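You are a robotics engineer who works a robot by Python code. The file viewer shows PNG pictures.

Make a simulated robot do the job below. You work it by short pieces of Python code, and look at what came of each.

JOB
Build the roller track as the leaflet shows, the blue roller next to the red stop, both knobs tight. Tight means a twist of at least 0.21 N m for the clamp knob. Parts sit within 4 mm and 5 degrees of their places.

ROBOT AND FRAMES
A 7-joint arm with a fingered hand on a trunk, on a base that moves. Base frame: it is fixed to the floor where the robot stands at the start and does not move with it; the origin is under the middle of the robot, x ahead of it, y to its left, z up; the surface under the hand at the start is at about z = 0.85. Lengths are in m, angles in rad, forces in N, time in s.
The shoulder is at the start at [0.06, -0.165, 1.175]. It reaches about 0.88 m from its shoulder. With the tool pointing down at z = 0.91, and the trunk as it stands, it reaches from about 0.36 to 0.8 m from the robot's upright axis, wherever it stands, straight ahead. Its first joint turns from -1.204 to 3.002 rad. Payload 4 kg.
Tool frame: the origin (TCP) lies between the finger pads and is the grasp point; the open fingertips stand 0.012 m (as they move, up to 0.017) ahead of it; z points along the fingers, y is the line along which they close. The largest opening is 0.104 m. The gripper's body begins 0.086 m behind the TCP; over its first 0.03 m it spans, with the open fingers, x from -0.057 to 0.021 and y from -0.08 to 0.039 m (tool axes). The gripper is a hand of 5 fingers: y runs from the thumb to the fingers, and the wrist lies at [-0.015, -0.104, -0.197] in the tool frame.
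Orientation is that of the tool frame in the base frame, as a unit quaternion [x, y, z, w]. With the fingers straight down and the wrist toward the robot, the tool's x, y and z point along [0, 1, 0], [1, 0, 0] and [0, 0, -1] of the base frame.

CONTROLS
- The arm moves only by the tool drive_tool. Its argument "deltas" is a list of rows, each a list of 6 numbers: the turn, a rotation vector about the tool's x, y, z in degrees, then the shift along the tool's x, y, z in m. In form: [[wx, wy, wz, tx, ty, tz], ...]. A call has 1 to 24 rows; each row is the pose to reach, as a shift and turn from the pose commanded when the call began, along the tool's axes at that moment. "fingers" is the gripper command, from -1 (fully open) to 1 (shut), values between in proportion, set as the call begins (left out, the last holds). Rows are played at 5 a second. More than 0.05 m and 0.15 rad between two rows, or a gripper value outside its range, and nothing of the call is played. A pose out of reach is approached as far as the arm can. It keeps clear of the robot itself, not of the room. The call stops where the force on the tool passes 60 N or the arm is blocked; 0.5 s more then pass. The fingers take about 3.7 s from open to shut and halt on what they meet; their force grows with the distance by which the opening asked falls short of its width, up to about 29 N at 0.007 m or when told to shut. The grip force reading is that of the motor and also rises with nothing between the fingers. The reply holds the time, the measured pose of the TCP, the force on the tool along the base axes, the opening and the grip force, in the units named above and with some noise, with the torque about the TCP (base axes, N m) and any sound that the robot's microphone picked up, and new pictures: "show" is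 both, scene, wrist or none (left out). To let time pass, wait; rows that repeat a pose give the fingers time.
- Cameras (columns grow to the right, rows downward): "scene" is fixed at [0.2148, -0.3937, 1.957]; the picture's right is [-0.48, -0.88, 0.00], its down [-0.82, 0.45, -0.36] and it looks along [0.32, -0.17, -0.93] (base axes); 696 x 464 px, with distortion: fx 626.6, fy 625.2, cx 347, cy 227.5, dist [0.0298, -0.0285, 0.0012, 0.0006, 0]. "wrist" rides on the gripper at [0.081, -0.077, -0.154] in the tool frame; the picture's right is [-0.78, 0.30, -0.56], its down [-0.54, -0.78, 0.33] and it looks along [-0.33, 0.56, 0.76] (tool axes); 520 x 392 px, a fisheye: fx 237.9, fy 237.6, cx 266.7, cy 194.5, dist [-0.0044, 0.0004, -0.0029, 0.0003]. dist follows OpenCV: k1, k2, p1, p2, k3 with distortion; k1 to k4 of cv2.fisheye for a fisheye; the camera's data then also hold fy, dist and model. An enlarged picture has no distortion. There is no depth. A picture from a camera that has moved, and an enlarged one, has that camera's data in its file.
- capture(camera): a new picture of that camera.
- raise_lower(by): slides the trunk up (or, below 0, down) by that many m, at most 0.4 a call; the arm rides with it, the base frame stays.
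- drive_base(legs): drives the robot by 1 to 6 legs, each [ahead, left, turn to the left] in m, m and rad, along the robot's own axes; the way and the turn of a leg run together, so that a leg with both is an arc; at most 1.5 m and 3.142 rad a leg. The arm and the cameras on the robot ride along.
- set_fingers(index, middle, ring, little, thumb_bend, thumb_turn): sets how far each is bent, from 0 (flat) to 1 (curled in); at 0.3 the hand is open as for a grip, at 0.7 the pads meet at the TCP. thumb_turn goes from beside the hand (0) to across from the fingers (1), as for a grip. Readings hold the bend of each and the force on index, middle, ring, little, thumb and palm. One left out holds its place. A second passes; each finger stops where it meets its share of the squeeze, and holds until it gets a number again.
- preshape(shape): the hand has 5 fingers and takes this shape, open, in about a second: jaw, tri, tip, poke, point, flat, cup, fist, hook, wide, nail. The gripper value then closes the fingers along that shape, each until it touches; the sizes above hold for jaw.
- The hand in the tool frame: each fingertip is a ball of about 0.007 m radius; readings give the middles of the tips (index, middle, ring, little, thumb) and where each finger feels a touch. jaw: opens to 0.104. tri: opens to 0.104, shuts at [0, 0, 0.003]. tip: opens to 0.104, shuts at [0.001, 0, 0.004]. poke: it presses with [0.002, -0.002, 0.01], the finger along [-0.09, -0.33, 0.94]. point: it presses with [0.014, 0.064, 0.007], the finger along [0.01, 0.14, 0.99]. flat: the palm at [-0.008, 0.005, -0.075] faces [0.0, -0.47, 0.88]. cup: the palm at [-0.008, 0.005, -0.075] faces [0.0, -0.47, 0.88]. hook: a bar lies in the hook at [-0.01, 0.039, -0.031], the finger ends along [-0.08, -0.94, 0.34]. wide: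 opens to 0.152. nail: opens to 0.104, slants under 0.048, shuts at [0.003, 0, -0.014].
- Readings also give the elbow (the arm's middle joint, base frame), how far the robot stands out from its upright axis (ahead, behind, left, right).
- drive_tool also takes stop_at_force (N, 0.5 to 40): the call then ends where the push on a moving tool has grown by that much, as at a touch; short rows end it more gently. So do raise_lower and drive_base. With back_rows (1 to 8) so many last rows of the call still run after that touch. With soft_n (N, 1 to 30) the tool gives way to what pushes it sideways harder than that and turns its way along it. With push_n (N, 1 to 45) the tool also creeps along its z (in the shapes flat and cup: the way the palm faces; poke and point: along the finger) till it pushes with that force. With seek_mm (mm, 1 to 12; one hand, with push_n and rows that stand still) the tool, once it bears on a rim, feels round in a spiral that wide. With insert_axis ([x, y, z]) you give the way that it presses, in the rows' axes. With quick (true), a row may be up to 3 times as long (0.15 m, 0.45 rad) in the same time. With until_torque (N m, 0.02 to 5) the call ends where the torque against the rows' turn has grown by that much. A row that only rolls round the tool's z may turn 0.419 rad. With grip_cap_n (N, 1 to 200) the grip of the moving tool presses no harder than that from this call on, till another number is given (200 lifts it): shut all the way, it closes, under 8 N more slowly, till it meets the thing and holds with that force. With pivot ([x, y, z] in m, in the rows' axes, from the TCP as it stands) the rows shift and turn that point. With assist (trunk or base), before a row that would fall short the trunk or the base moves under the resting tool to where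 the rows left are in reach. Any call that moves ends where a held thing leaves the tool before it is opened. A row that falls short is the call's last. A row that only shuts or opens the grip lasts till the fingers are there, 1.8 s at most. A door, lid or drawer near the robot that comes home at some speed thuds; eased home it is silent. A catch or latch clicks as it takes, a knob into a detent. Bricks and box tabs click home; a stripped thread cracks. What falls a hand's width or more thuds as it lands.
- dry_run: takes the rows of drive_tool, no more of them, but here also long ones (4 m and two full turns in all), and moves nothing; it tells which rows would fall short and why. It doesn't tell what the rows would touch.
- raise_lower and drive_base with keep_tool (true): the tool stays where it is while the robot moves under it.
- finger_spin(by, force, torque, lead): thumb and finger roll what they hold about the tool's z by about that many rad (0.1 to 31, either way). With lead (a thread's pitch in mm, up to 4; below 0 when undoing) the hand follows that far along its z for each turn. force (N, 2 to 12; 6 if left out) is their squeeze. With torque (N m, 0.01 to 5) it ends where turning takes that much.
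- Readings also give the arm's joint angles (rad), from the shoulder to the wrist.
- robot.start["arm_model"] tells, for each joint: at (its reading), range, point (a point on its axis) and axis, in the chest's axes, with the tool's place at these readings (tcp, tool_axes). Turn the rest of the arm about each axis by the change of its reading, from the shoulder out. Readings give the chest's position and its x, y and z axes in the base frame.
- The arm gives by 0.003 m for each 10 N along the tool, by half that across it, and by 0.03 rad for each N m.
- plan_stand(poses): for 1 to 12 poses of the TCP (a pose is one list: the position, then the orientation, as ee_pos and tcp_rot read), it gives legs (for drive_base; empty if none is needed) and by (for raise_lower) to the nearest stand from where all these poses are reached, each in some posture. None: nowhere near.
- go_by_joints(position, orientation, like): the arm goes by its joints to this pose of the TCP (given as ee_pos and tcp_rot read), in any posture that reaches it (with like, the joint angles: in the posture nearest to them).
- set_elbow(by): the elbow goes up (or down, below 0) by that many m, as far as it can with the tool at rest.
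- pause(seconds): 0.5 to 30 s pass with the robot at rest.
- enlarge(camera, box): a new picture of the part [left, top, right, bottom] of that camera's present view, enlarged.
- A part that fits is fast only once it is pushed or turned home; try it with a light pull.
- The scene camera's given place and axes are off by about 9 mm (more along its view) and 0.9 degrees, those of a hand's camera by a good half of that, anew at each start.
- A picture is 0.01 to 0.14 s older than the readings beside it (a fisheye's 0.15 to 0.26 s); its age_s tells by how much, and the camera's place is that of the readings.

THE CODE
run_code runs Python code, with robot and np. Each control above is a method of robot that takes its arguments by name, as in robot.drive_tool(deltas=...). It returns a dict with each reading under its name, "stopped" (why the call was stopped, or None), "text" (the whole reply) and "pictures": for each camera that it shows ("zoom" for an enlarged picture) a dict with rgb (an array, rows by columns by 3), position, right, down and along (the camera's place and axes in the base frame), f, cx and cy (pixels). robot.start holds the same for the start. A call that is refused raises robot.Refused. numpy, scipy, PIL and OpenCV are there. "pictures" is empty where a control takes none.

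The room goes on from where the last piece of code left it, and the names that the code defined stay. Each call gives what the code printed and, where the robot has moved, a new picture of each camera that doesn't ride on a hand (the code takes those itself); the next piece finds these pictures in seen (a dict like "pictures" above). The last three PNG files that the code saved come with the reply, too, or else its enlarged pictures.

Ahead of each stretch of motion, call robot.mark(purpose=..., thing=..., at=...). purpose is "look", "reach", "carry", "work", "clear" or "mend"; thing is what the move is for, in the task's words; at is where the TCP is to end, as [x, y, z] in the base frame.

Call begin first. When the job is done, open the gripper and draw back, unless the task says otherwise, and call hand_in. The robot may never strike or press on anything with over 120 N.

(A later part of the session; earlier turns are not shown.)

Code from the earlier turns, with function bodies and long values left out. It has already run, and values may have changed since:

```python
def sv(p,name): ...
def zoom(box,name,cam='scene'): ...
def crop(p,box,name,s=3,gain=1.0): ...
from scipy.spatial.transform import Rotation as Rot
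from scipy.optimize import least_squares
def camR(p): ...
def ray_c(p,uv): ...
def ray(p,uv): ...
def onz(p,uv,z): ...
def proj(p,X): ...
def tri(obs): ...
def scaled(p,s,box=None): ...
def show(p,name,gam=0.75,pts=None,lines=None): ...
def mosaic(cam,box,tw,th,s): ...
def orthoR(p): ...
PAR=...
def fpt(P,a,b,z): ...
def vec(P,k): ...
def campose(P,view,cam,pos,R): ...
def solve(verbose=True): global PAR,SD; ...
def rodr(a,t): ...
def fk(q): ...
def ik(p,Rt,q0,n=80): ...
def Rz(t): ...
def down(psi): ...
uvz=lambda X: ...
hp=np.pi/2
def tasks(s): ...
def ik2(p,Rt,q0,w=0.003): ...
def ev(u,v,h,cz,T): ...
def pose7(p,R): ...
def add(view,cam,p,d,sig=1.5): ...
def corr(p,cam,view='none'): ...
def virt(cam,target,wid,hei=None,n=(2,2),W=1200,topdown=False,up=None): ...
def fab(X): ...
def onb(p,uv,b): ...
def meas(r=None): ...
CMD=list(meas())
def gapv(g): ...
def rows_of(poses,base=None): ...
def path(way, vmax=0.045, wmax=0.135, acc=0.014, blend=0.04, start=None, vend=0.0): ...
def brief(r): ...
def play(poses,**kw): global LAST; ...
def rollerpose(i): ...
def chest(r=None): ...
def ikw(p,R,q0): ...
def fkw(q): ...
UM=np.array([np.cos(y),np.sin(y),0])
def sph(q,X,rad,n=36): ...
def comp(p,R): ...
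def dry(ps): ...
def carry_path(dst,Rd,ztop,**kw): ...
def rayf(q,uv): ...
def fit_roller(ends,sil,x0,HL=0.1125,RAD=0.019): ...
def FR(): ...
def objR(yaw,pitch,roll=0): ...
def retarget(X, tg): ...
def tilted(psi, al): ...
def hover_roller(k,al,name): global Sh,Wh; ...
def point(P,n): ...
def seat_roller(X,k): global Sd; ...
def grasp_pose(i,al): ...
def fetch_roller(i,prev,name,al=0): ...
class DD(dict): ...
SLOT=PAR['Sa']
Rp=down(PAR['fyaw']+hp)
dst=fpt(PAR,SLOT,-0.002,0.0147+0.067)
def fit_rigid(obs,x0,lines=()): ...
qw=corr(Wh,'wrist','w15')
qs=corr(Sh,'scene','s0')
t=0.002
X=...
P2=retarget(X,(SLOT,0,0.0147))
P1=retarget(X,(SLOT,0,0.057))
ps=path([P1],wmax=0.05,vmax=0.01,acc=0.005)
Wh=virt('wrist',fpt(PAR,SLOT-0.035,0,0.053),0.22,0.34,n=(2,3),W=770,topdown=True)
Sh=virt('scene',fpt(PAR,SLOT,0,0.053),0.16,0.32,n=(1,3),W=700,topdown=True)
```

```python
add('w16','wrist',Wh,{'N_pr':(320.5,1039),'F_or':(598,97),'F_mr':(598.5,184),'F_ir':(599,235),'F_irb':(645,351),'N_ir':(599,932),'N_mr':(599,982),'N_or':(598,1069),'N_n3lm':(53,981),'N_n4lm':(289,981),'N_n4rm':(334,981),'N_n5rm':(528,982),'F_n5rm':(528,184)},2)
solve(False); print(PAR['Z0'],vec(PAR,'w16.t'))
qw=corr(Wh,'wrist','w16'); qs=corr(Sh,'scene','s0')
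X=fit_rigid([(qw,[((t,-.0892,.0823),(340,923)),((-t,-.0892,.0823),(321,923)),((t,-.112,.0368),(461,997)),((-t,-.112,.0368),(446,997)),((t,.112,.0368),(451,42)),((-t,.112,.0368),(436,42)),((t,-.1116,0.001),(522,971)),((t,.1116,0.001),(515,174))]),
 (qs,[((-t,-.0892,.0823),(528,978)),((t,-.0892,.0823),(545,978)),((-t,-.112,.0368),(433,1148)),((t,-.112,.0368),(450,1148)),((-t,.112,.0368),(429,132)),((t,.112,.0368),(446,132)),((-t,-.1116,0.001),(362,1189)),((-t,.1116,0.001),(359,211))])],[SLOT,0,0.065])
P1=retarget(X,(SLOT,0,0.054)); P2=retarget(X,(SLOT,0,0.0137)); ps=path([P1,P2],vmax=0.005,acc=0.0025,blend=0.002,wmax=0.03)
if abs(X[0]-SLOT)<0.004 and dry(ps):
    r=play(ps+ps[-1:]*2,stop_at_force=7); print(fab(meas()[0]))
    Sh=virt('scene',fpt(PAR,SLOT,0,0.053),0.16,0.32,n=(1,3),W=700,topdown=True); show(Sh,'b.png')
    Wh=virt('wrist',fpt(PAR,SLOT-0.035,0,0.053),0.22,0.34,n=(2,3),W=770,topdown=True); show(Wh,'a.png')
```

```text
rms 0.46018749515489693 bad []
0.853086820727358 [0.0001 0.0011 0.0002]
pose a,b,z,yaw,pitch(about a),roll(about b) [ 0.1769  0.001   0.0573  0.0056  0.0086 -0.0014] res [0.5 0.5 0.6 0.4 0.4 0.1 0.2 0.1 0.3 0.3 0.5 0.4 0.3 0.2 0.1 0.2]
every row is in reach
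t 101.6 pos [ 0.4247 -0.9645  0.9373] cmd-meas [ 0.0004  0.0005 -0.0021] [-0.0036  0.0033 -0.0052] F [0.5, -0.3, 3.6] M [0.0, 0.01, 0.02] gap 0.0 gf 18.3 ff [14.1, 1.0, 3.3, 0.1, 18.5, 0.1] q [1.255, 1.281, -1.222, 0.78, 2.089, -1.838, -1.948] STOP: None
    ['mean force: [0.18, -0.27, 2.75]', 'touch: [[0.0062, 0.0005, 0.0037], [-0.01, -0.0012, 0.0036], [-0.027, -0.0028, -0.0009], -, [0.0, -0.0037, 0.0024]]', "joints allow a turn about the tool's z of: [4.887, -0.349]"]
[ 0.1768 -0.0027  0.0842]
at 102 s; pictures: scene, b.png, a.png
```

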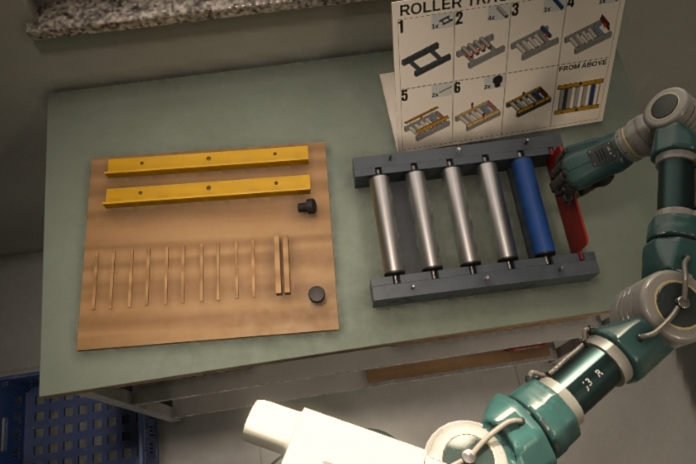

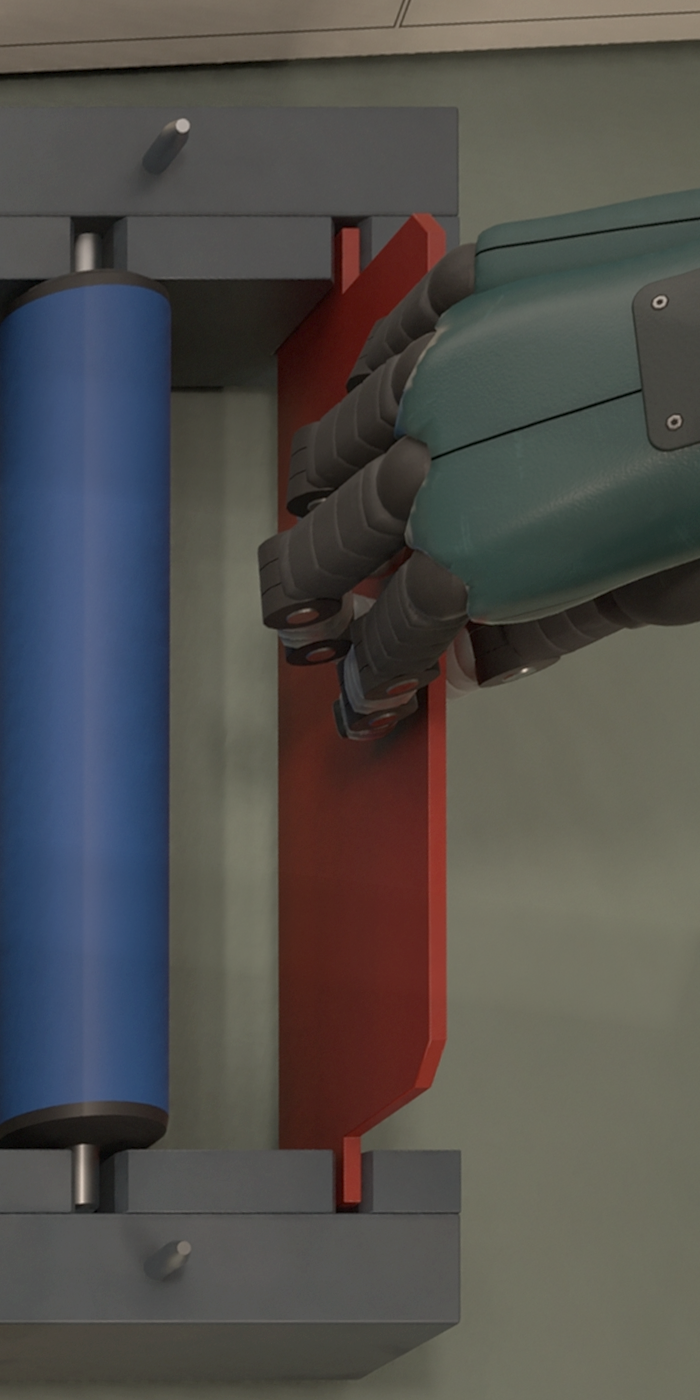

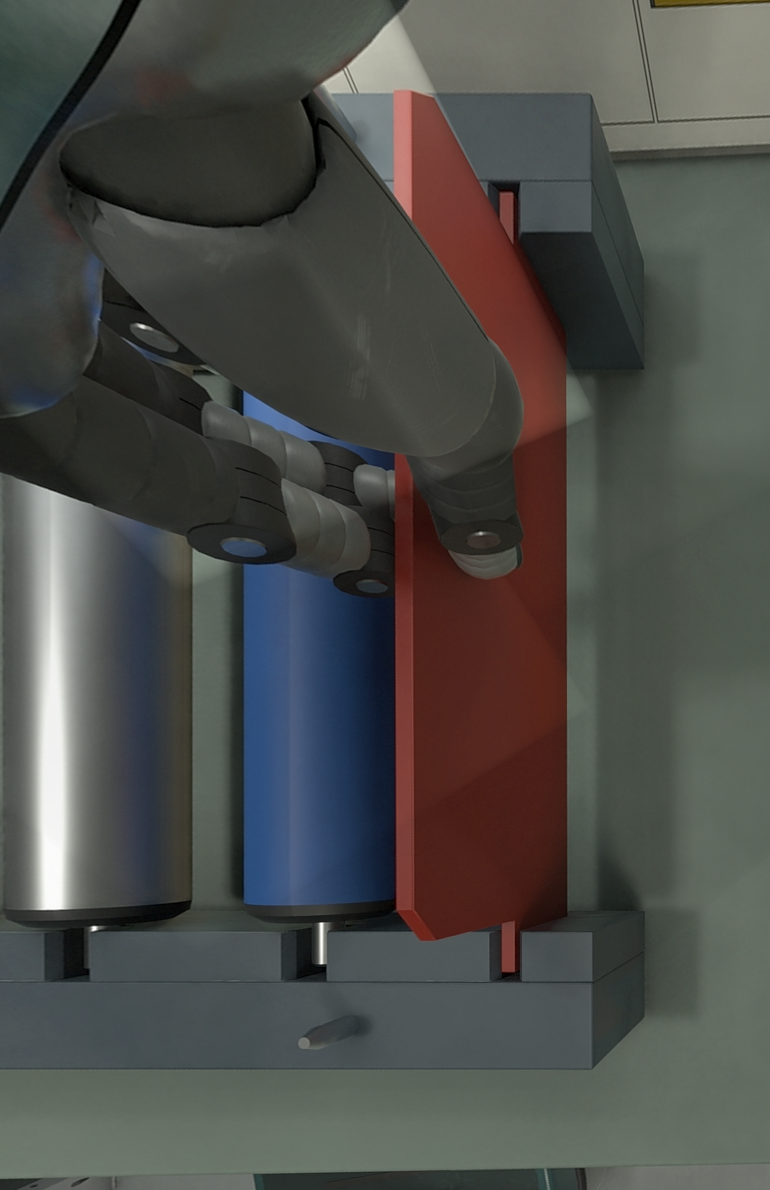

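```python
Sk=virt('scene',[0.66,-0.555,0.872],0.14,0.10,n=(1,1),W=1120,topdown=True,up=UM); show(Sk,'a.png',0.55)
Sr=virt('scene',[0.80,-0.41,0.865],0.44,0.16,n=(3,1),W=1500,topdown=True,up=UM); show(corr(Sr,'scene','s0'),'b.png',pts=proj(corr(Sr,'scene','s0'),[point(PAR,n) for n in('h_Al','h_Ac','h_Ar','h_Bl','h_Bc','h_Br')]))
for k in 'AB':
    c=point(PAR,'h_%sc'%k); d=point(PAR,'h_%sr'%k)-point(PAR,'h_%sl'%k); d/=np.linalg.norm(d); M=np.array([d,np.cross([0,0,1],d),[0,0,1]])
    print(k,c,np.arctan2(M[1,1],M[1,0]),{n:M@(point(PAR,n%k)-c) for n in('h_%sl','h_%sr','h_%sol','h_%sor','e_%sl','e_%sr','m_%sl','m_%sr')})
```

```text
A [ 0.7918 -0.4025  0.8643] -0.4247965880739372 {'h_%sl': array([-0.1301, -0.0001,  0.    ]), 'h_%sr': array([ 0.1303, -0.0001,  0.    ]), 'h_%sol': array([-0.1949,  0.0127,  0.    ]), 'h_%sor': array([0.1953, 0.0129, 0.    ]), 'e_%sl': array([-0.1945, -0.0269,  0.0178]), 'e_%sr': array([ 0.1953, -0.0267,  0.0178]), 'm_%sl': array([-0.1954, -0.0257, -0.0043]), 'm_%sr': array([ 0.1949, -0.0256, -0.0043])}
B [ 0.8503 -0.4289  0.8643] -0.4242802634281396 {'h_%sl': array([-0.1302, -0.    ,  0.    ]), 'h_%sr': array([ 0.1304, -0.    ,  0.    ]), 'h_%sol': array([-0.195 ,  0.0126,  0.    ]), 'h_%sor': array([0.1955, 0.0129, 0.    ]), 'e_%sl': array([-0.1945, -0.0269,  0.0178]), 'e_%sr': array([ 0.1954, -0.0268,  0.0178]), 'm_%sl': array([-0.1954, -0.0259, -0.0043]), 'm_%sr': array([ 0.1948, -0.0259, -0.0043])}
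at 102 s; pictures: a.png, b.png
```

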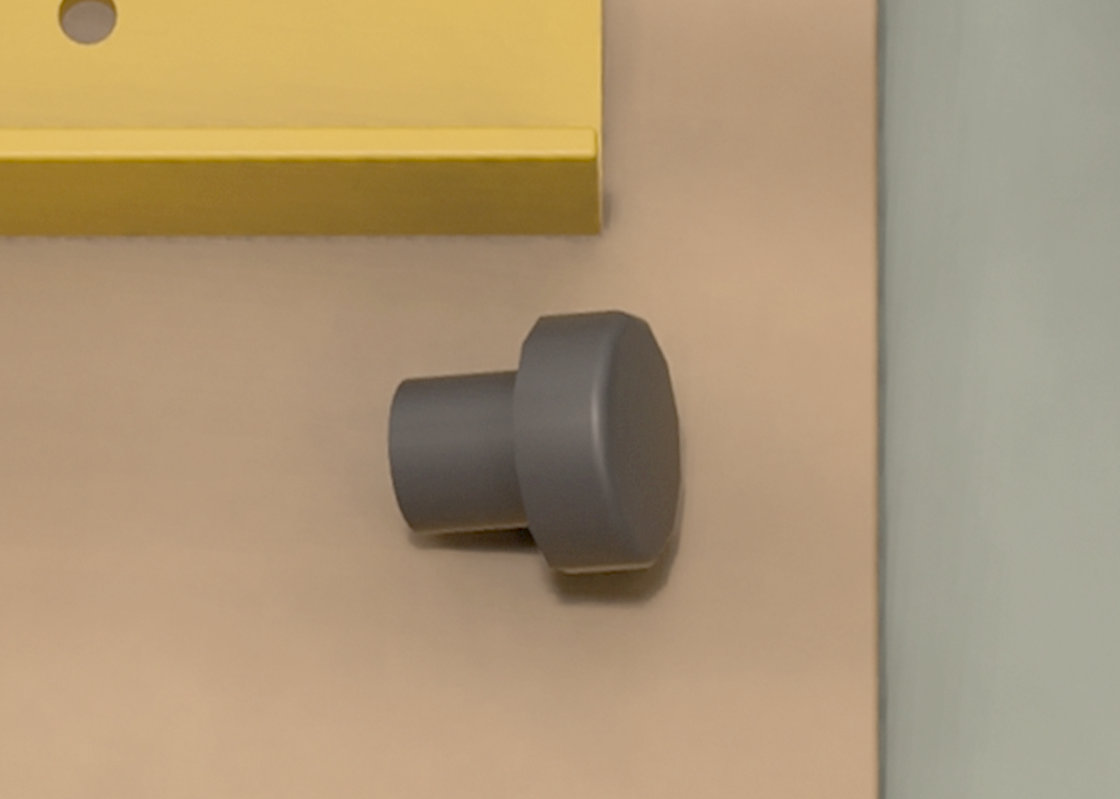

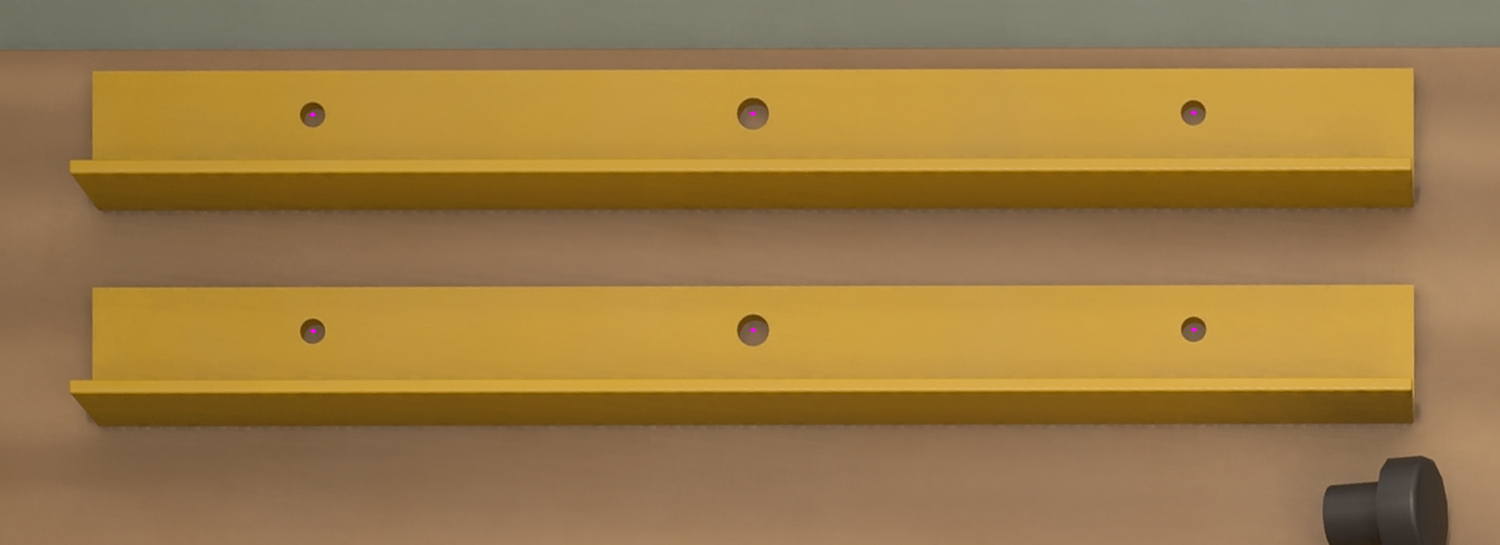

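```python
yr=-0.4244; UM=np.array([np.cos(yr),np.sin(yr),0]); Rr=down(yr)
def railgrasp(k):
    c=point(PAR,'h_%sc'%k); return c-0.0248*UM+[0,0,0.013]
G=railgrasp('B'); p0,R0=CMD
ps=path([(p0+[0,0,0.06],R0),(G+[0,0,0.085],Rr),(G+[0,0,0.022],Rr)],blend=0.03,acc=0.012); print(len(ps))
if dry(ps+[(G,Rr)]):
    robot.mark(purpose='clear',thing='red stop',at=[float(x) for x in CMD[0]])
    r=robot.preshape(shape='tri'); LAST=r; brief(r); print(r['fingertips'])
    robot.mark(purpose='reach',thing='first rail',at=[float(x) for x in G])
    if r['finger_gap']>0.05:
        r=play(ps+ps[-1:],fingers=gapv(0.022)); print(r['fingertips'],r['bend']); p,R=meas()
        W17=virt('wrist',G,0.3,0.2,n=(3,2),W=1400,topdown=True,up=UM); show(W17,'a.png')
        S17=virt('scene',G,0.2,0.14,n=(1,1),W=1000,topdown=True,up=UM); show(S17,'b.png')
```

```text
21
every row is in reach
t 102.5 pos [ 0.423  -0.9655  0.9341] cmd-meas [0.0021 0.0015 0.0011] [-0.0058  0.0016 -0.0032] F [-0.6, 0.0, -0.5] M [0.05, -0.02, 0.01] gap 0.0985 gf 0.0 ff [0.0, 0.1, 0.1, 0.0, 0.0, 0.1] q [1.253, 1.279, -1.223, 0.773, 2.089, -1.84, -1.955] STOP: None
[[0.0084, 0.0508, 0.0041], [-0.0093, 0.0554, 0.0056], [-0.0248, -0.0059, -0.0503], [-0.0358, -0.009, -0.0596], [0.0004, -0.0561, 0.0032]]
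t 108.1 pos [ 0.8281 -0.418   0.8981] cmd-meas [-0.0004 -0.0007  0.0012] [-0.0028  0.0006 -0.0058] F [0.1, 0.1, 0.3] M [-0.01, 0.04, 0.01] gap 0.0203 gf 0.1 ff [0.0, 0.0, 0.0, 0.1, 0.0, 0.0] q [1.407, 0.079, -1.518, 1.011, 0.798, -1.271, 1.258] STOP: None
    ["joints allow a turn about the tool's z of: [0.698, -1.571]"]
[[0.0084, 0.0182, 0.0042], [-0.0093, 0.0183, 0.0036], [-0.0251, -0.0072, -0.055], [-0.0366, -0.0077, -0.062], [0.0003, -0.0192, 0.002]] [0.62, 0.61, 0.95, 0.96, 0.62, 1.0]
at 108 s; pictures: scene, a.png, b.png
```

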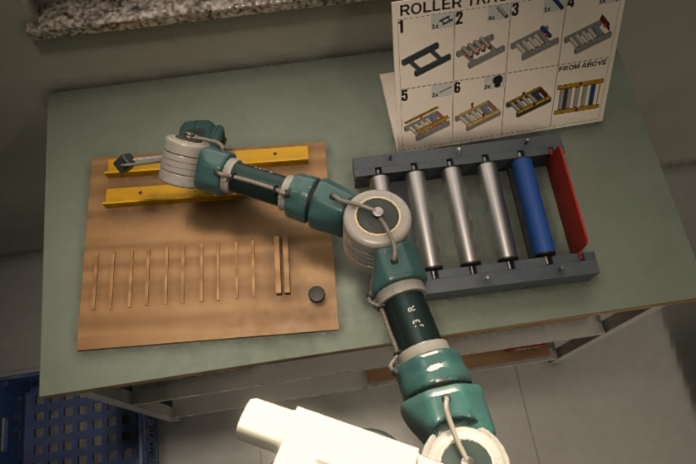

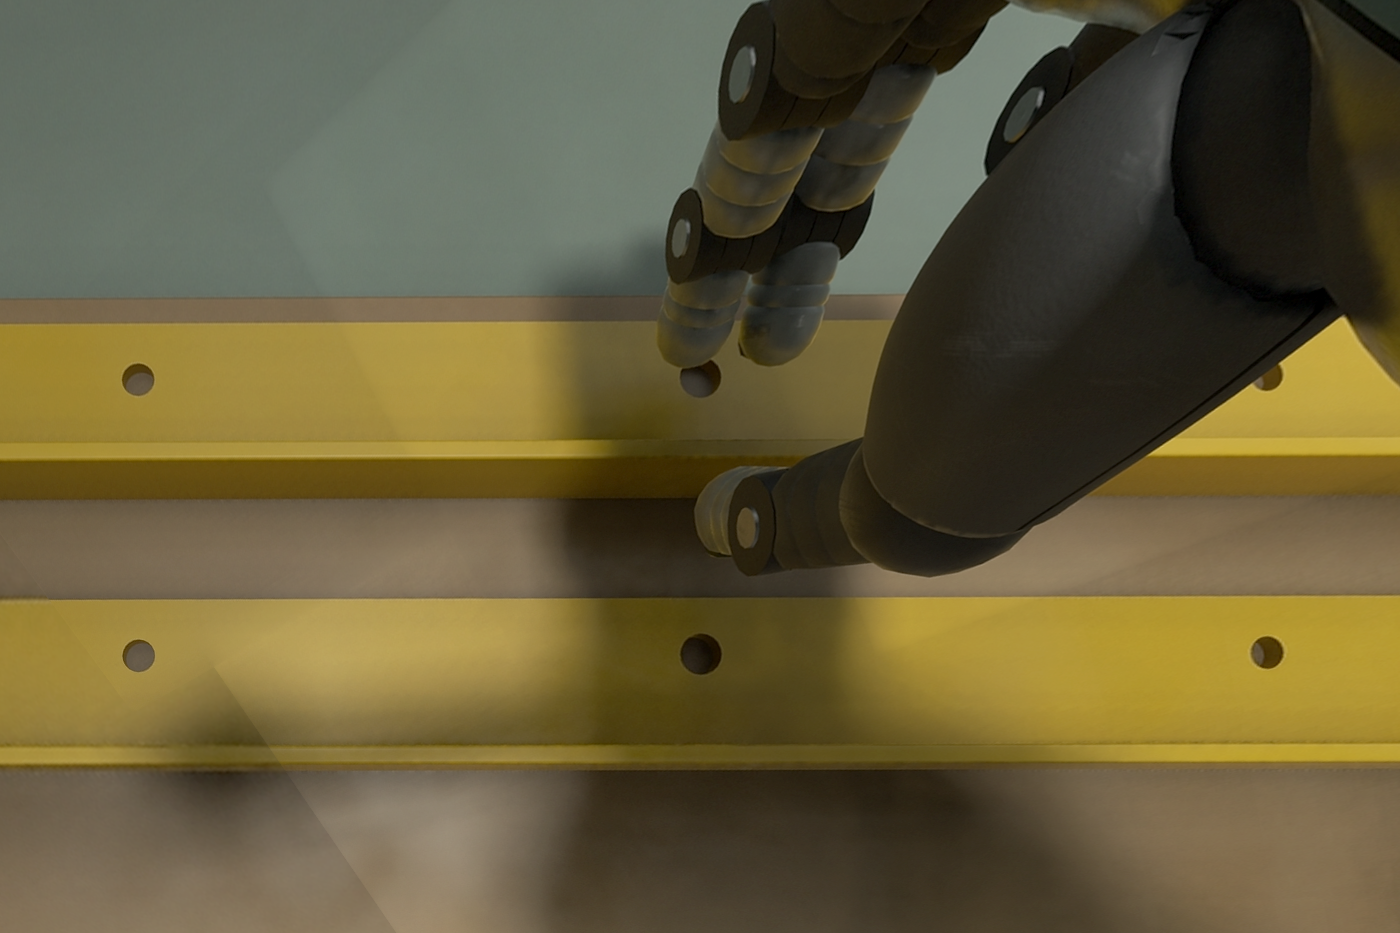

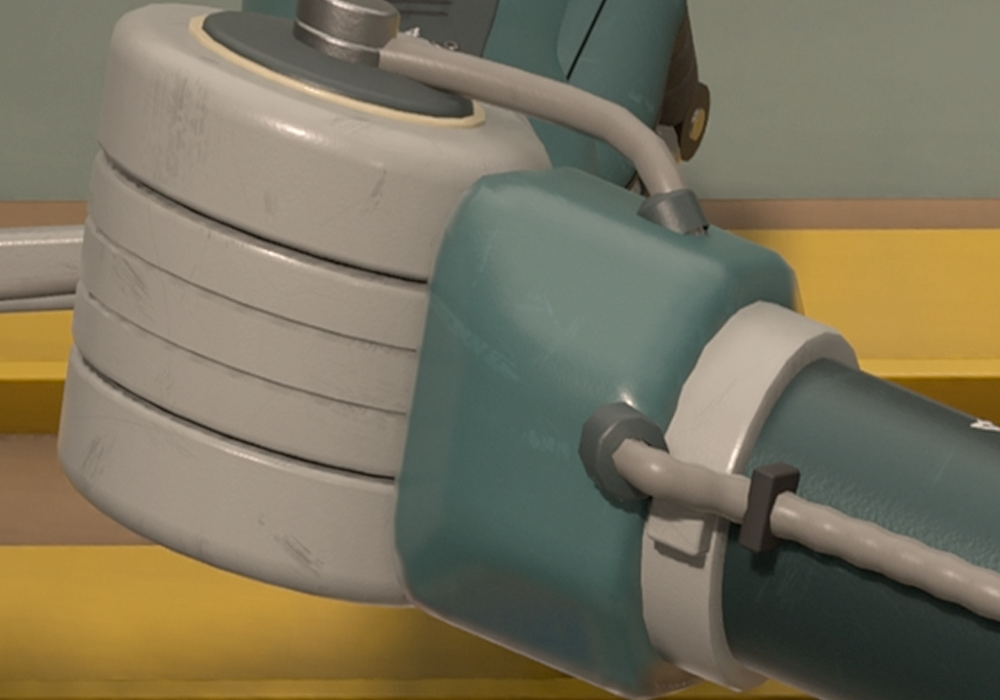

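```python
add('w17','wrist',W17,{'h_Bl':(138,380),'h_Bc':(700,378),'h_Br':(1266.5,375),'h_Al':(138.5,656),'h_Ac':(701,654),'h_Ar':(1267,652.5)},2)
solve(False); print(PAR['Z0'],vec(PAR,'w17.t'),vec(PAR,'w17.r'))
qw=corr(W17,'wrist','w17'); G=railgrasp('B'); p,R=meas()
for nm,uv,k in(('index',(690,333),0),('middle',(776,330),1),('thumb',(738,508),4)):
    tp=p+R@np.array(LAST['fingertips'][k]); print(nm,Rr.T@(onz(qw,uv,tp[2])-G),Rr.T@(tp-G))
print(R.T@(qw['position']-p))
```

```text
rms 0.45793421949648483 bad []
0.8535817462736904 [-0.0001  0.0014 -0.0003] [0.0007 0.     0.    ]
index [ 0.0155  0.0179 -0.016 ] [ 0.0109  0.0188 -0.016 ]
middle [-0.001   0.0181 -0.0165] [-0.0068  0.019  -0.0165]
thumb [ 0.0073 -0.0173 -0.0182] [ 0.0026 -0.0185 -0.0182]
[ 0.0875 -0.0778 -0.1563]
at 108 s; pictures: none, as the robot has not moved
```

```python
G=CMD[0]-0.007*Rr[:,0]-[0,0,0.0195]; Rc=comp(G,Rr)[1]
r=play(path([(G,Rc)],vmax=0.006,acc=0.004),stop_at_force=4)
if not r['stopped']:
    r=play([tuple(CMD)]*3,fingers=1,grip_cap_n=24); print(r['fingertips'],r['bend'])
W18=virt('wrist',G,0.3,0.2,n=(3,2),W=1400,topdown=True,up=UM); show(W18,'a.png')
```

```text
t 109.5 pos [ 0.8252 -0.4257  0.8805] cmd-meas [-0.0004  0.0007 -0.0007] [ 0.0011 -0.0017 -0.0026] F [-0.1, -0.6, 0.9] M [0.01, 0.01, -0.01] gap 0.0203 gf 0.0 ff [0.0, 0.1, 0.1, 0.0, 0.1, 0.1] q [1.396, 0.094, -1.56, 1.019, 0.803, -1.248, 1.286] STOP: None
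    ["joints allow a turn about the tool's z of: [0.698, -1.571]"]
t 111.4 pos [ 0.8241 -0.4267  0.8803] cmd-meas [ 0.0007  0.0017 -0.0005] [ 0.0011 -0.0017  0.0001] F [-0.3, -0.2, -0.2] M [0.0, -0.04, 0.01] gap 0.0 gf 24.1 ff [12.6, 10.6, 0.0, 0.0, 22.9, 0.0] q [1.396, 0.096, -1.562, 1.021, 0.801, -1.246, 1.286] STOP: None
    ['mean force: [-0.03, -0.11, 0.05]', 'touch: [[0.0057, 0.0004, 0.0043], [-0.0063, 0.0, 0.0025], -, -, [0.0004, -0.0038, 0.0017]]', "joints allow a turn about the tool's z of: [0.698, -1.571]"]
[[0.0062, 0.0042, 0.0038], [-0.0069, 0.0048, 0.0032], [-0.0248, -0.0073, -0.0635], [-0.0361, -0.0085, -0.0679], [0.0002, -0.0078, 0.0019]] [0.71, 0.71, 1.0, 1.0, 0.69, 1.0]
at 111 s; pictures: scene, a.png
```

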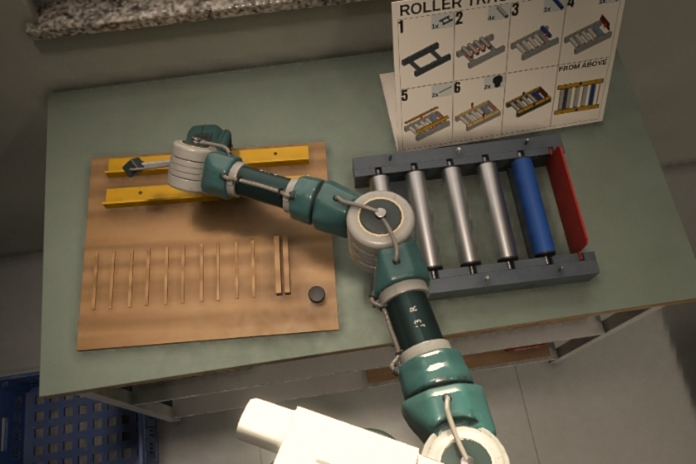

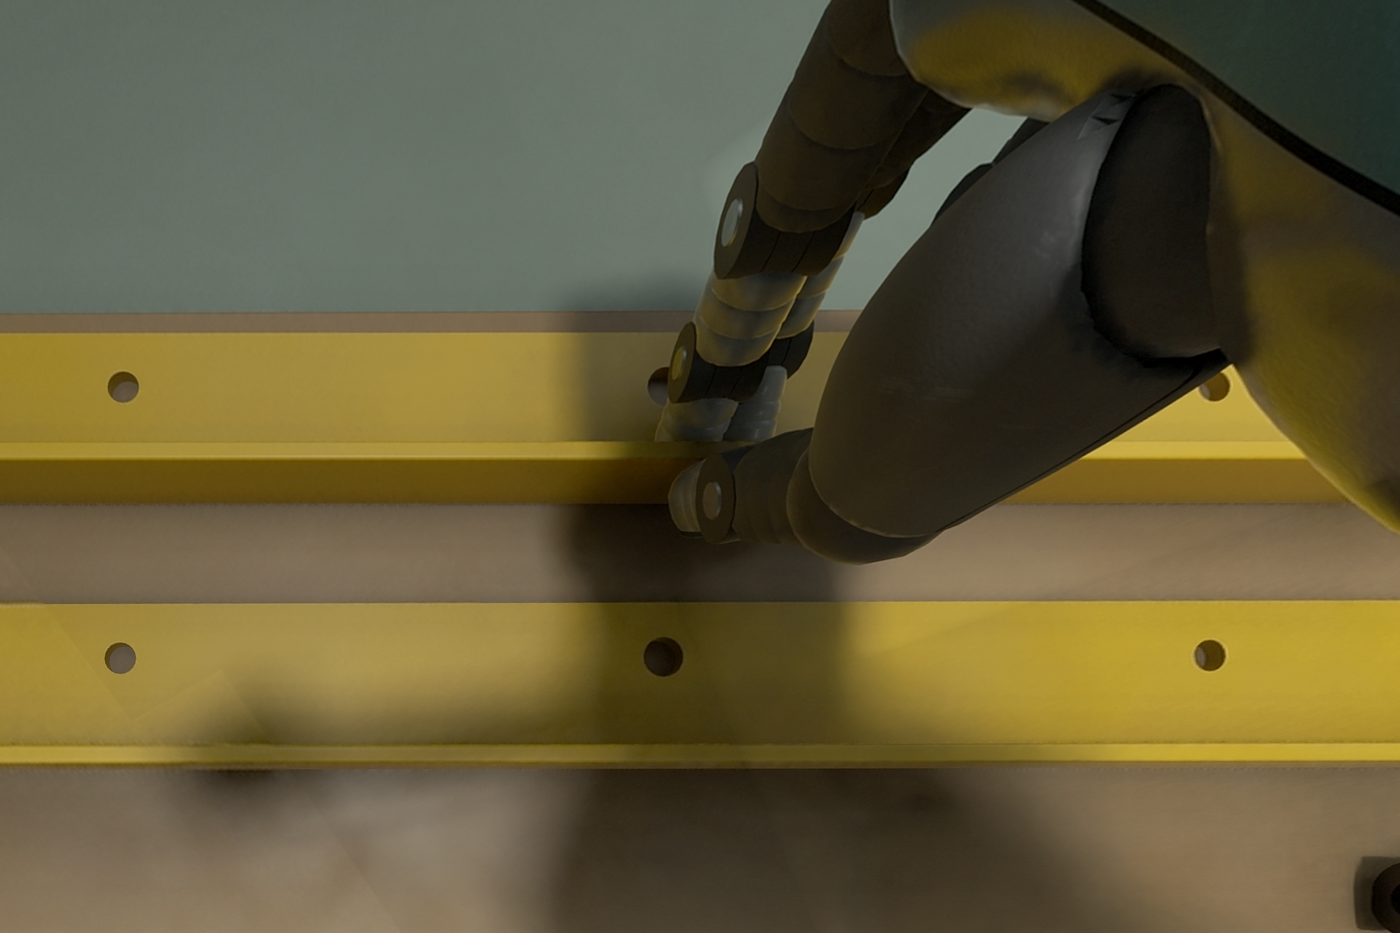

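```python
add('w18','wrist',W18,{'h_Al':(120,658),'h_Ac':(663.5,657),'h_Ar':(1210,655.5)},2)
solve(False); qw=corr(W18,'wrist','w18'); p,R=meas()
print('cam above plate top',qw['position'][2]-PAR['z_h'],'flange height',PAR['z_e']-PAR['z_h'],'tcp reading above plate',p[2]-PAR['z_h'])
CT=np.array([0.081,-0.077,-0.154])+R.T@W18['R0']@vec(PAR,'wrist.t'); print('cam in tool',CT,'tcp above plate',qw['position'][2]+CT[2]-PAR['z_h'])
Z=virt('wrist',p,0.06,0.05,n=(1,1),W=1000,up=[0,0,1]); show(Z,'a.png',0.5)
```

```text
rms 0.4576918044368664 bad []
cam above plate top 0.1706661464334246 flange height 0.01785546156492468 tcp reading above plate 0.015225585837506328
cam in tool [ 0.0838 -0.0791 -0.1569] tcp above plate 0.01378228602047138
at 111 s; pictures: a.png
```

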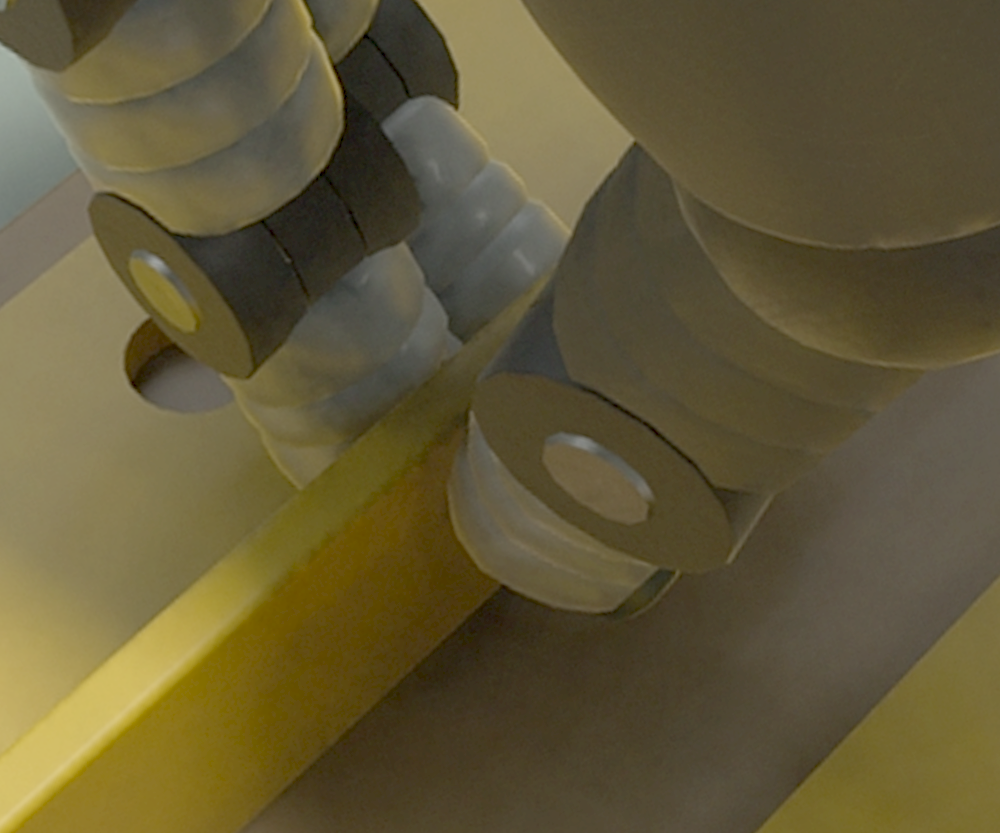

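```python
dst=fpt(PAR,0,PAR['Pb']-0.0248,PAR['H']+0.018)
robot.mark(purpose='carry',thing='first rail',at=[float(x) for x in dst])
ps=path([(CMD[0]+[0,0,0.025],CMD[1])],vmax=0.008,acc=0.004)
r=play(ps+ps[-1:]); print(r['fingertips'])
W19=virt('wrist',G+[0,0,0.01]+0.03*Rr[:,0],0.40,0.2,n=(4,2),W=1500,topdown=True,up=UM); show(W19,'a.png')
S19=virt('scene',G,0.46,0.14,n=(3,1),W=1500,topdown=True,up=UM); show(S19,'b.png')
```

```text
t 113.1 pos [ 0.8254 -0.4264  0.9051] cmd-meas [-0.0006  0.0014 -0.0003] [ 0.0022 -0.0034  0.0001] F [0.2, 0.4, -1.6] M [0.0, 0.08, 0.0] gap 0.0 gf 24.1 ff [13.1, 10.3, 0.0, 0.2, 22.9, 0.0] q [1.428, 0.101, -1.534, 1.038, 0.82, -1.288, 1.267] STOP: None
    ['touch: [[0.006, 0.0007, 0.0038], [-0.0089, -0.0003, 0.0028], -, -, [0.0001, -0.0029, 0.0027]]', "joints allow a turn about the tool's z of: [0.698, -1.571]"]
[[0.0042, 0.0048, 0.0041], [-0.0086, 0.0043, 0.0025], [-0.0253, -0.0044, -0.0664], [-0.037, -0.0069, -0.0706], [0.0002, -0.0078, 0.0019]]
at 113 s; pictures: scene, a.png, b.png
```

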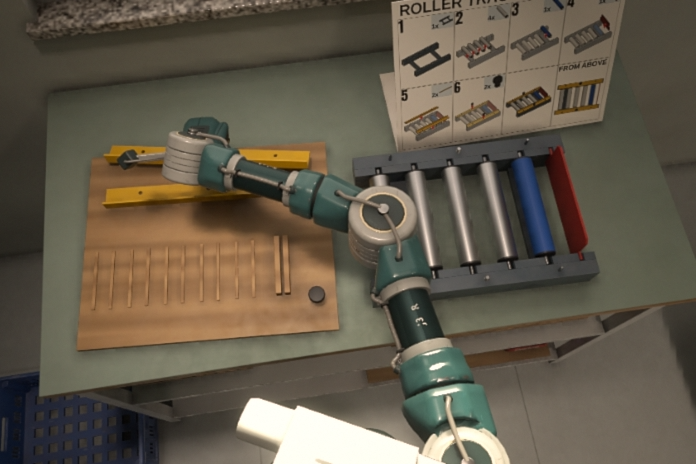

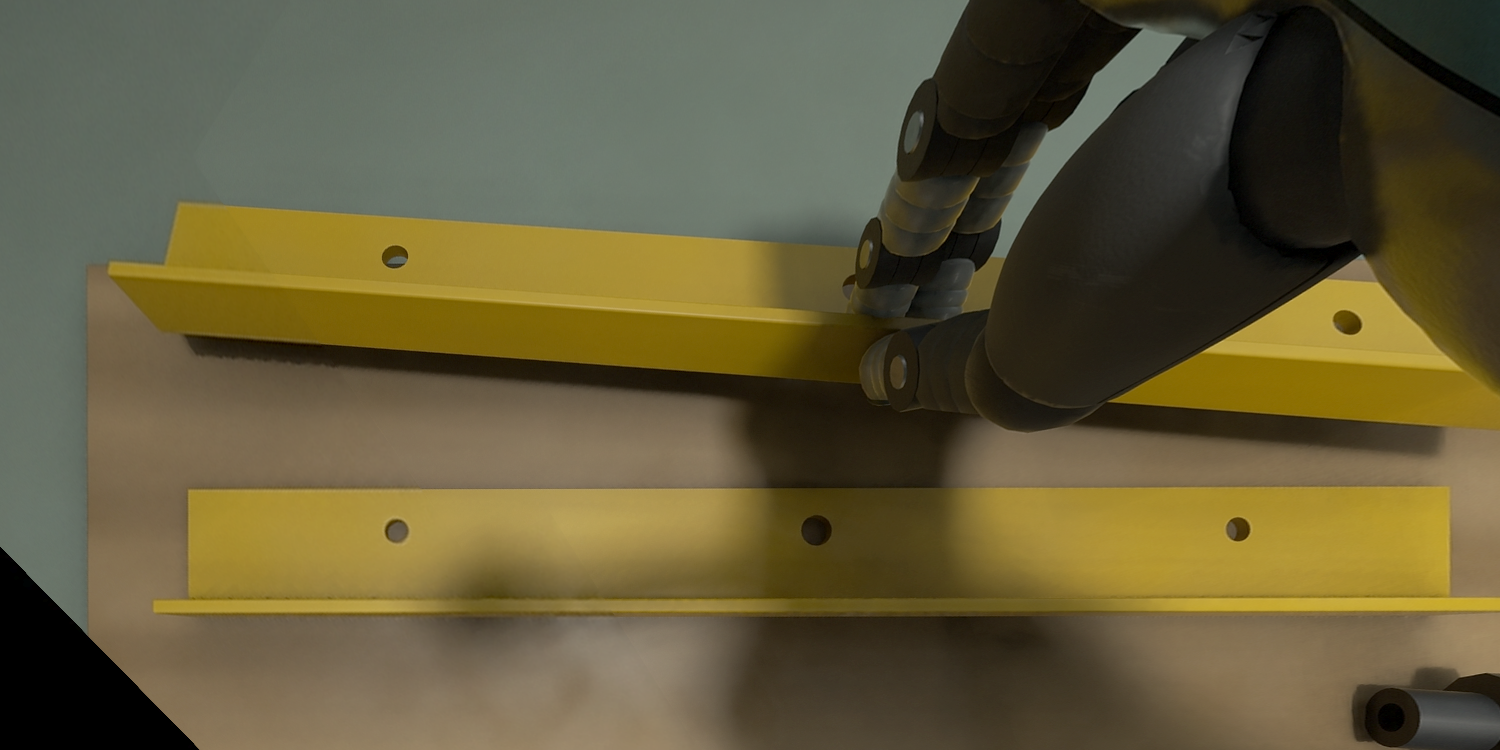

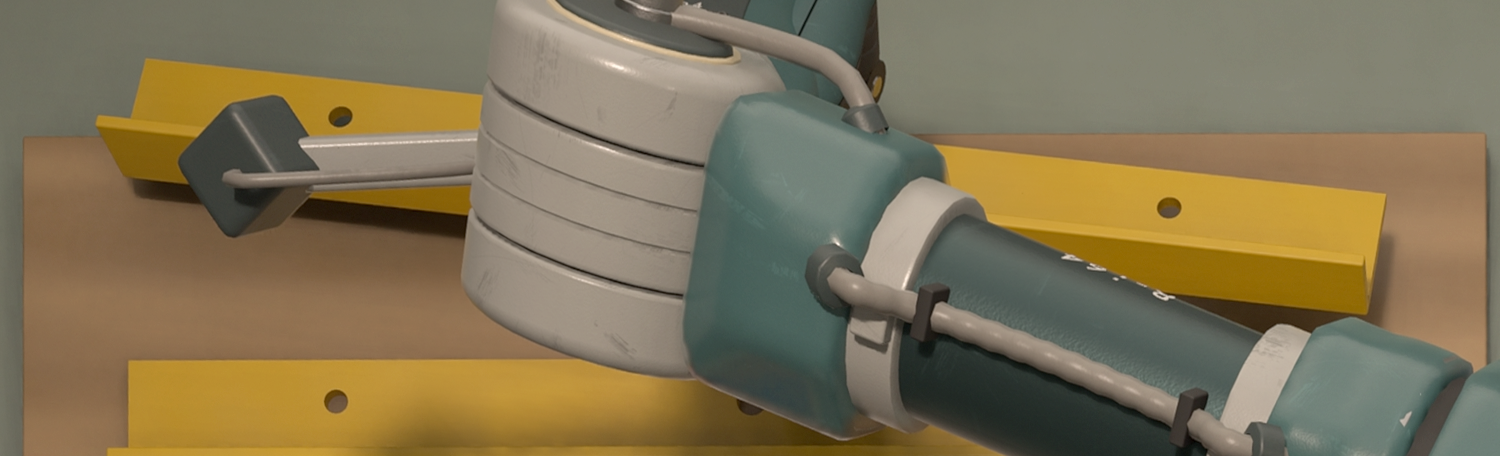

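```python
RM={'hl':(-.1302,0,0),'hc':(0,0,0),'hr':(.1302,0,0),'ol':(-.1952,.0128,0),'or':(.1952,.0128,0),'el':(-.195,-.0268,.0178),'er':(.195,-.0268,.0178),'fl':(-.195,-.0230,.0178),'fr':(.195,-.0230,.0178),'ml':(-.1951,-.0262,-.004),'mr':(.1951,-.0262,-.004)}
def rl(d): return [(RM[k],uv) for k,uv in d.items()]
add('w19','wrist',W19,{'h_Al':(397,531),'h_Ac':(816,530),'h_Ar':(1238,529),'h_Aol':(188,490),'h_Aor':(1449,487),'e_Al':(153,614),'m_tl':(87,266)},2)
solve(False); qw=corr(W19,'wrist','w19'); qs=corr(S19,'scene','s0')
X=fit_rigid([(qw,rl(dict(hl=(395,257),hr=(1347,323),ol=(179,202),el=(108,275),ml=(162,332)))),(qs,rl(dict(hl=(340.5,117),hr=(1169,208),ol=(145,59),el=(95,127),ml=(125,177),er=(1363,266),mr=(1367,313),**{'or':(1386,194)})))],fab(point(PAR,'h_Bc'))+[0,0,0.02])
def inrail(X):
    p,R=meas(); Ro=Rz(X[3])@rodr([1,0,0],X[4])@rodr([0,1,0],X[5]); pt=qw['position']-R@CT
    print('tips in rail frame',[Ro.T@(fab(pt+R@np.array(LAST['fingertips'][k]))-X[:3]) for k in(0,1,4)],'rail rot in tool',Rot.from_matrix(np.diag([-1,1,-1.])@R.T@FR()@Ro).as_rotvec())
inrail(X)
```

```text
rms 0.4536535608160442 bad []
pose a,b,z,yaw,pitch(about a),roll(about b) [-0.4733  0.1963  0.0306 -0.1701 -0.1717 -0.0289] res [2.4 3.3 4.1 3.7 4.1 2.9 0.6 4.1 3.9 4.1 1.1 1.  1.2]
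tips in rail frame [array([-0.0014, -0.0196,  0.0128]), array([ 0.0114, -0.0189,  0.0143]), array([ 0.004 , -0.0318,  0.0128])] rail rot in tool [-0.1719 -0.0128 -0.1112]
at 113 s; pictures: none, as the robot has not moved
```

```python
r=robot.pause(seconds=0.6); LAST=r; brief(r); print(r['fingertips'])
W19=virt('wrist',G+[0,0,0.01]+0.03*Rr[:,0],0.40,0.2,n=(4,2),W=1500,topdown=True,up=UM); show(W19,'a.png')
S19=virt('scene',G,0.46,0.14,n=(3,1),W=1500,topdown=True,up=UM); show(S19,'b.png')
```

```text
t 113.7 pos [ 0.8253 -0.426   0.905 ] cmd-meas [-0.0005  0.001  -0.0002] [ 0.0022 -0.0034 -0.0026] F [-0.5, -0.7, -1.6] M [0.01, 0.02, 0.01] gap 0.0 gf 23.9 ff [6.6, 12.9, 0.0, 0.0, 18.9, 0.1] q [1.428, 0.101, -1.534, 1.04, 0.82, -1.286, 1.265] STOP: None
    ['mean force: [0.15, -0.01, -1.85]', 'touch: [[0.0092, -0.0019, 0.0028], [-0.0094, 0.0028, 0.0045], -, -, [-0.0021, -0.0033, 0.0035]]']
[[0.0097, 0.0035, 0.0035], [-0.0079, 0.0063, 0.0051], [-0.0253, -0.0044, -0.0664], [-0.037, -0.0069, -0.0706], [-0.003, -0.0082, 0.0022]]
at 114 s; pictures: scene, a.png, b.png
```

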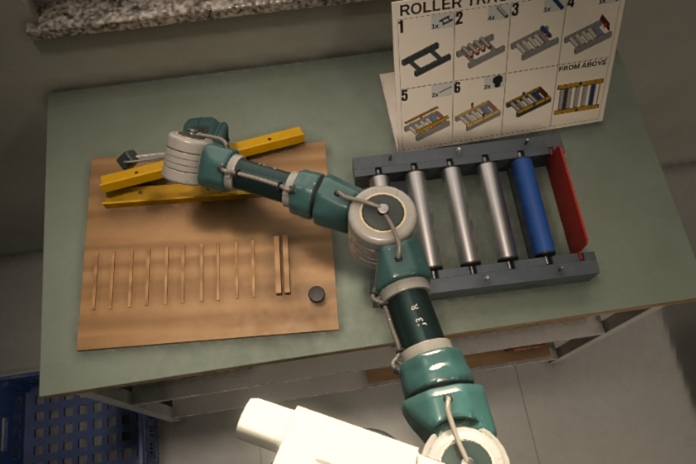

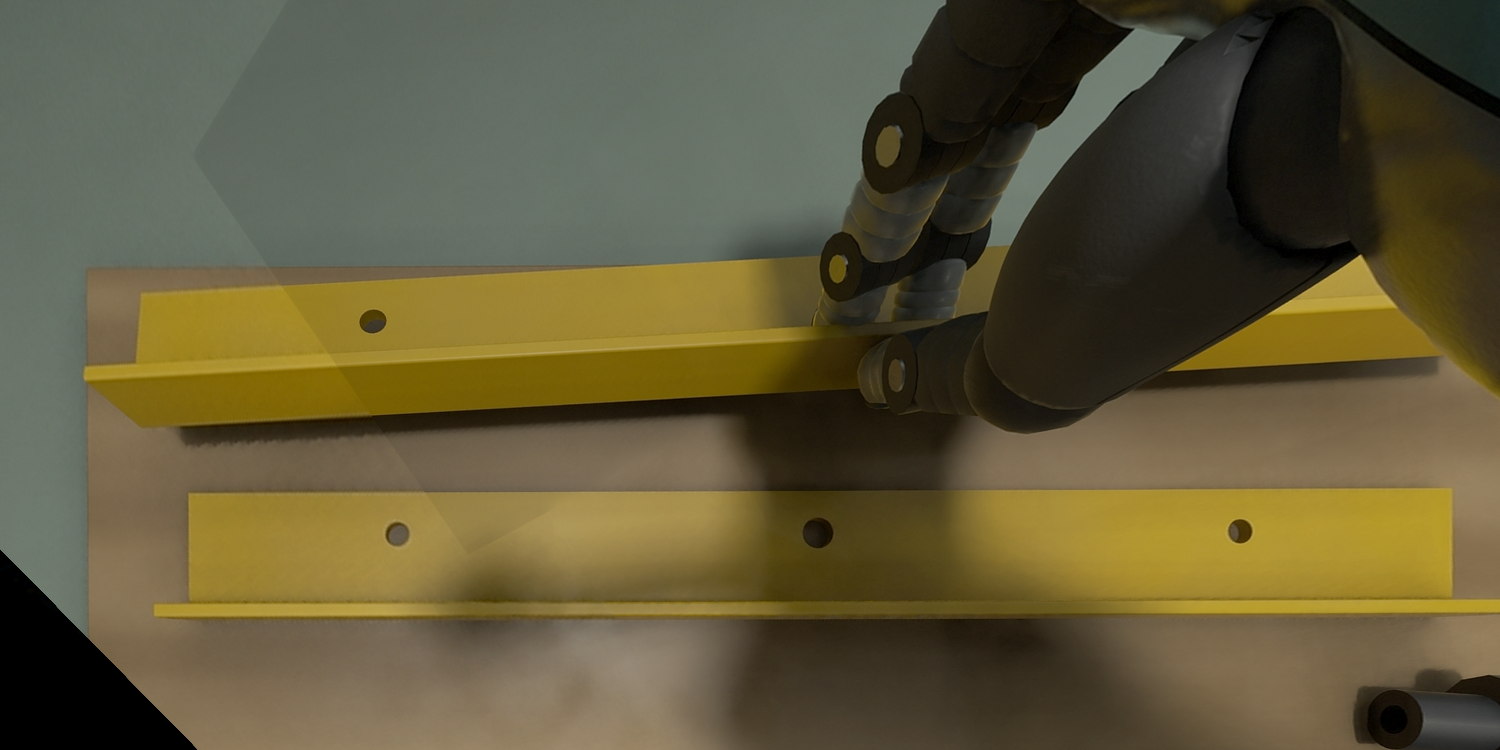

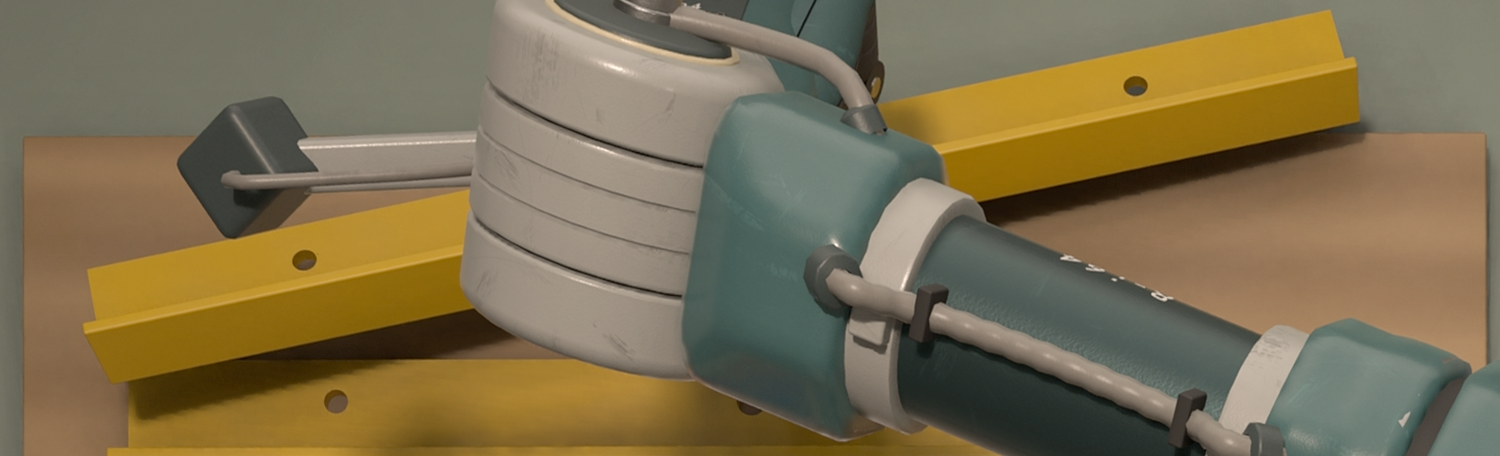

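```python
robot.mark(purpose='mend',thing='first rail',at=[float(x) for x in G])
p0,R0=CMD
r=play([(p0-[0,0,0.012],R0),(p0-[0,0,0.019],R0),(p0-[0,0,0.021],R0),(p0-[0,0,0.021],R0)]); print(r['fingertips'],r['bend'])
W19=virt('wrist',G+[0,0,0.0]+0.03*Rr[:,0],0.40,0.2,n=(4,2),W=1500,topdown=True,up=UM); show(W19,'a.png')
S19=virt('scene',G-0.02*UM,0.46,0.2,n=(3,2),W=1500,topdown=True,up=UM); show(S19,'b.png')
```

```text
t 115.0 pos [ 0.8255 -0.4264  0.8834] cmd-meas [-0.0007  0.0014  0.0004] [ 0.0011 -0.0017 -0.0026] F [-0.1, 0.4, -1.2] M [-0.01, 0.01, -0.07] gap 0.0 gf 23.7 ff [14.7, 10.2, 0.0, 0.0, 24.6, 0.0] q [1.395, 0.096, -1.543, 1.023, 0.794, -1.258, 1.276] STOP: None
    ['touch: [[0.0074, 0.0004, 0.0021], [-0.0083, 0.0005, 0.0024], -, -, [0.0004, -0.0038, 0.0026]]', "joints allow a turn about the tool's z of: [0.698, -1.571]"]
[[0.008, 0.004, 0.0041], [-0.0076, 0.004, 0.0038], [-0.0253, -0.0044, -0.0664], [-0.037, -0.0069, -0.0706], [-0.0003, -0.0084, 0.0021]] [0.71, 0.71, 1.0, 1.0, 0.69, 1.0]
at 115 s; pictures: scene, a.png, b.png
```

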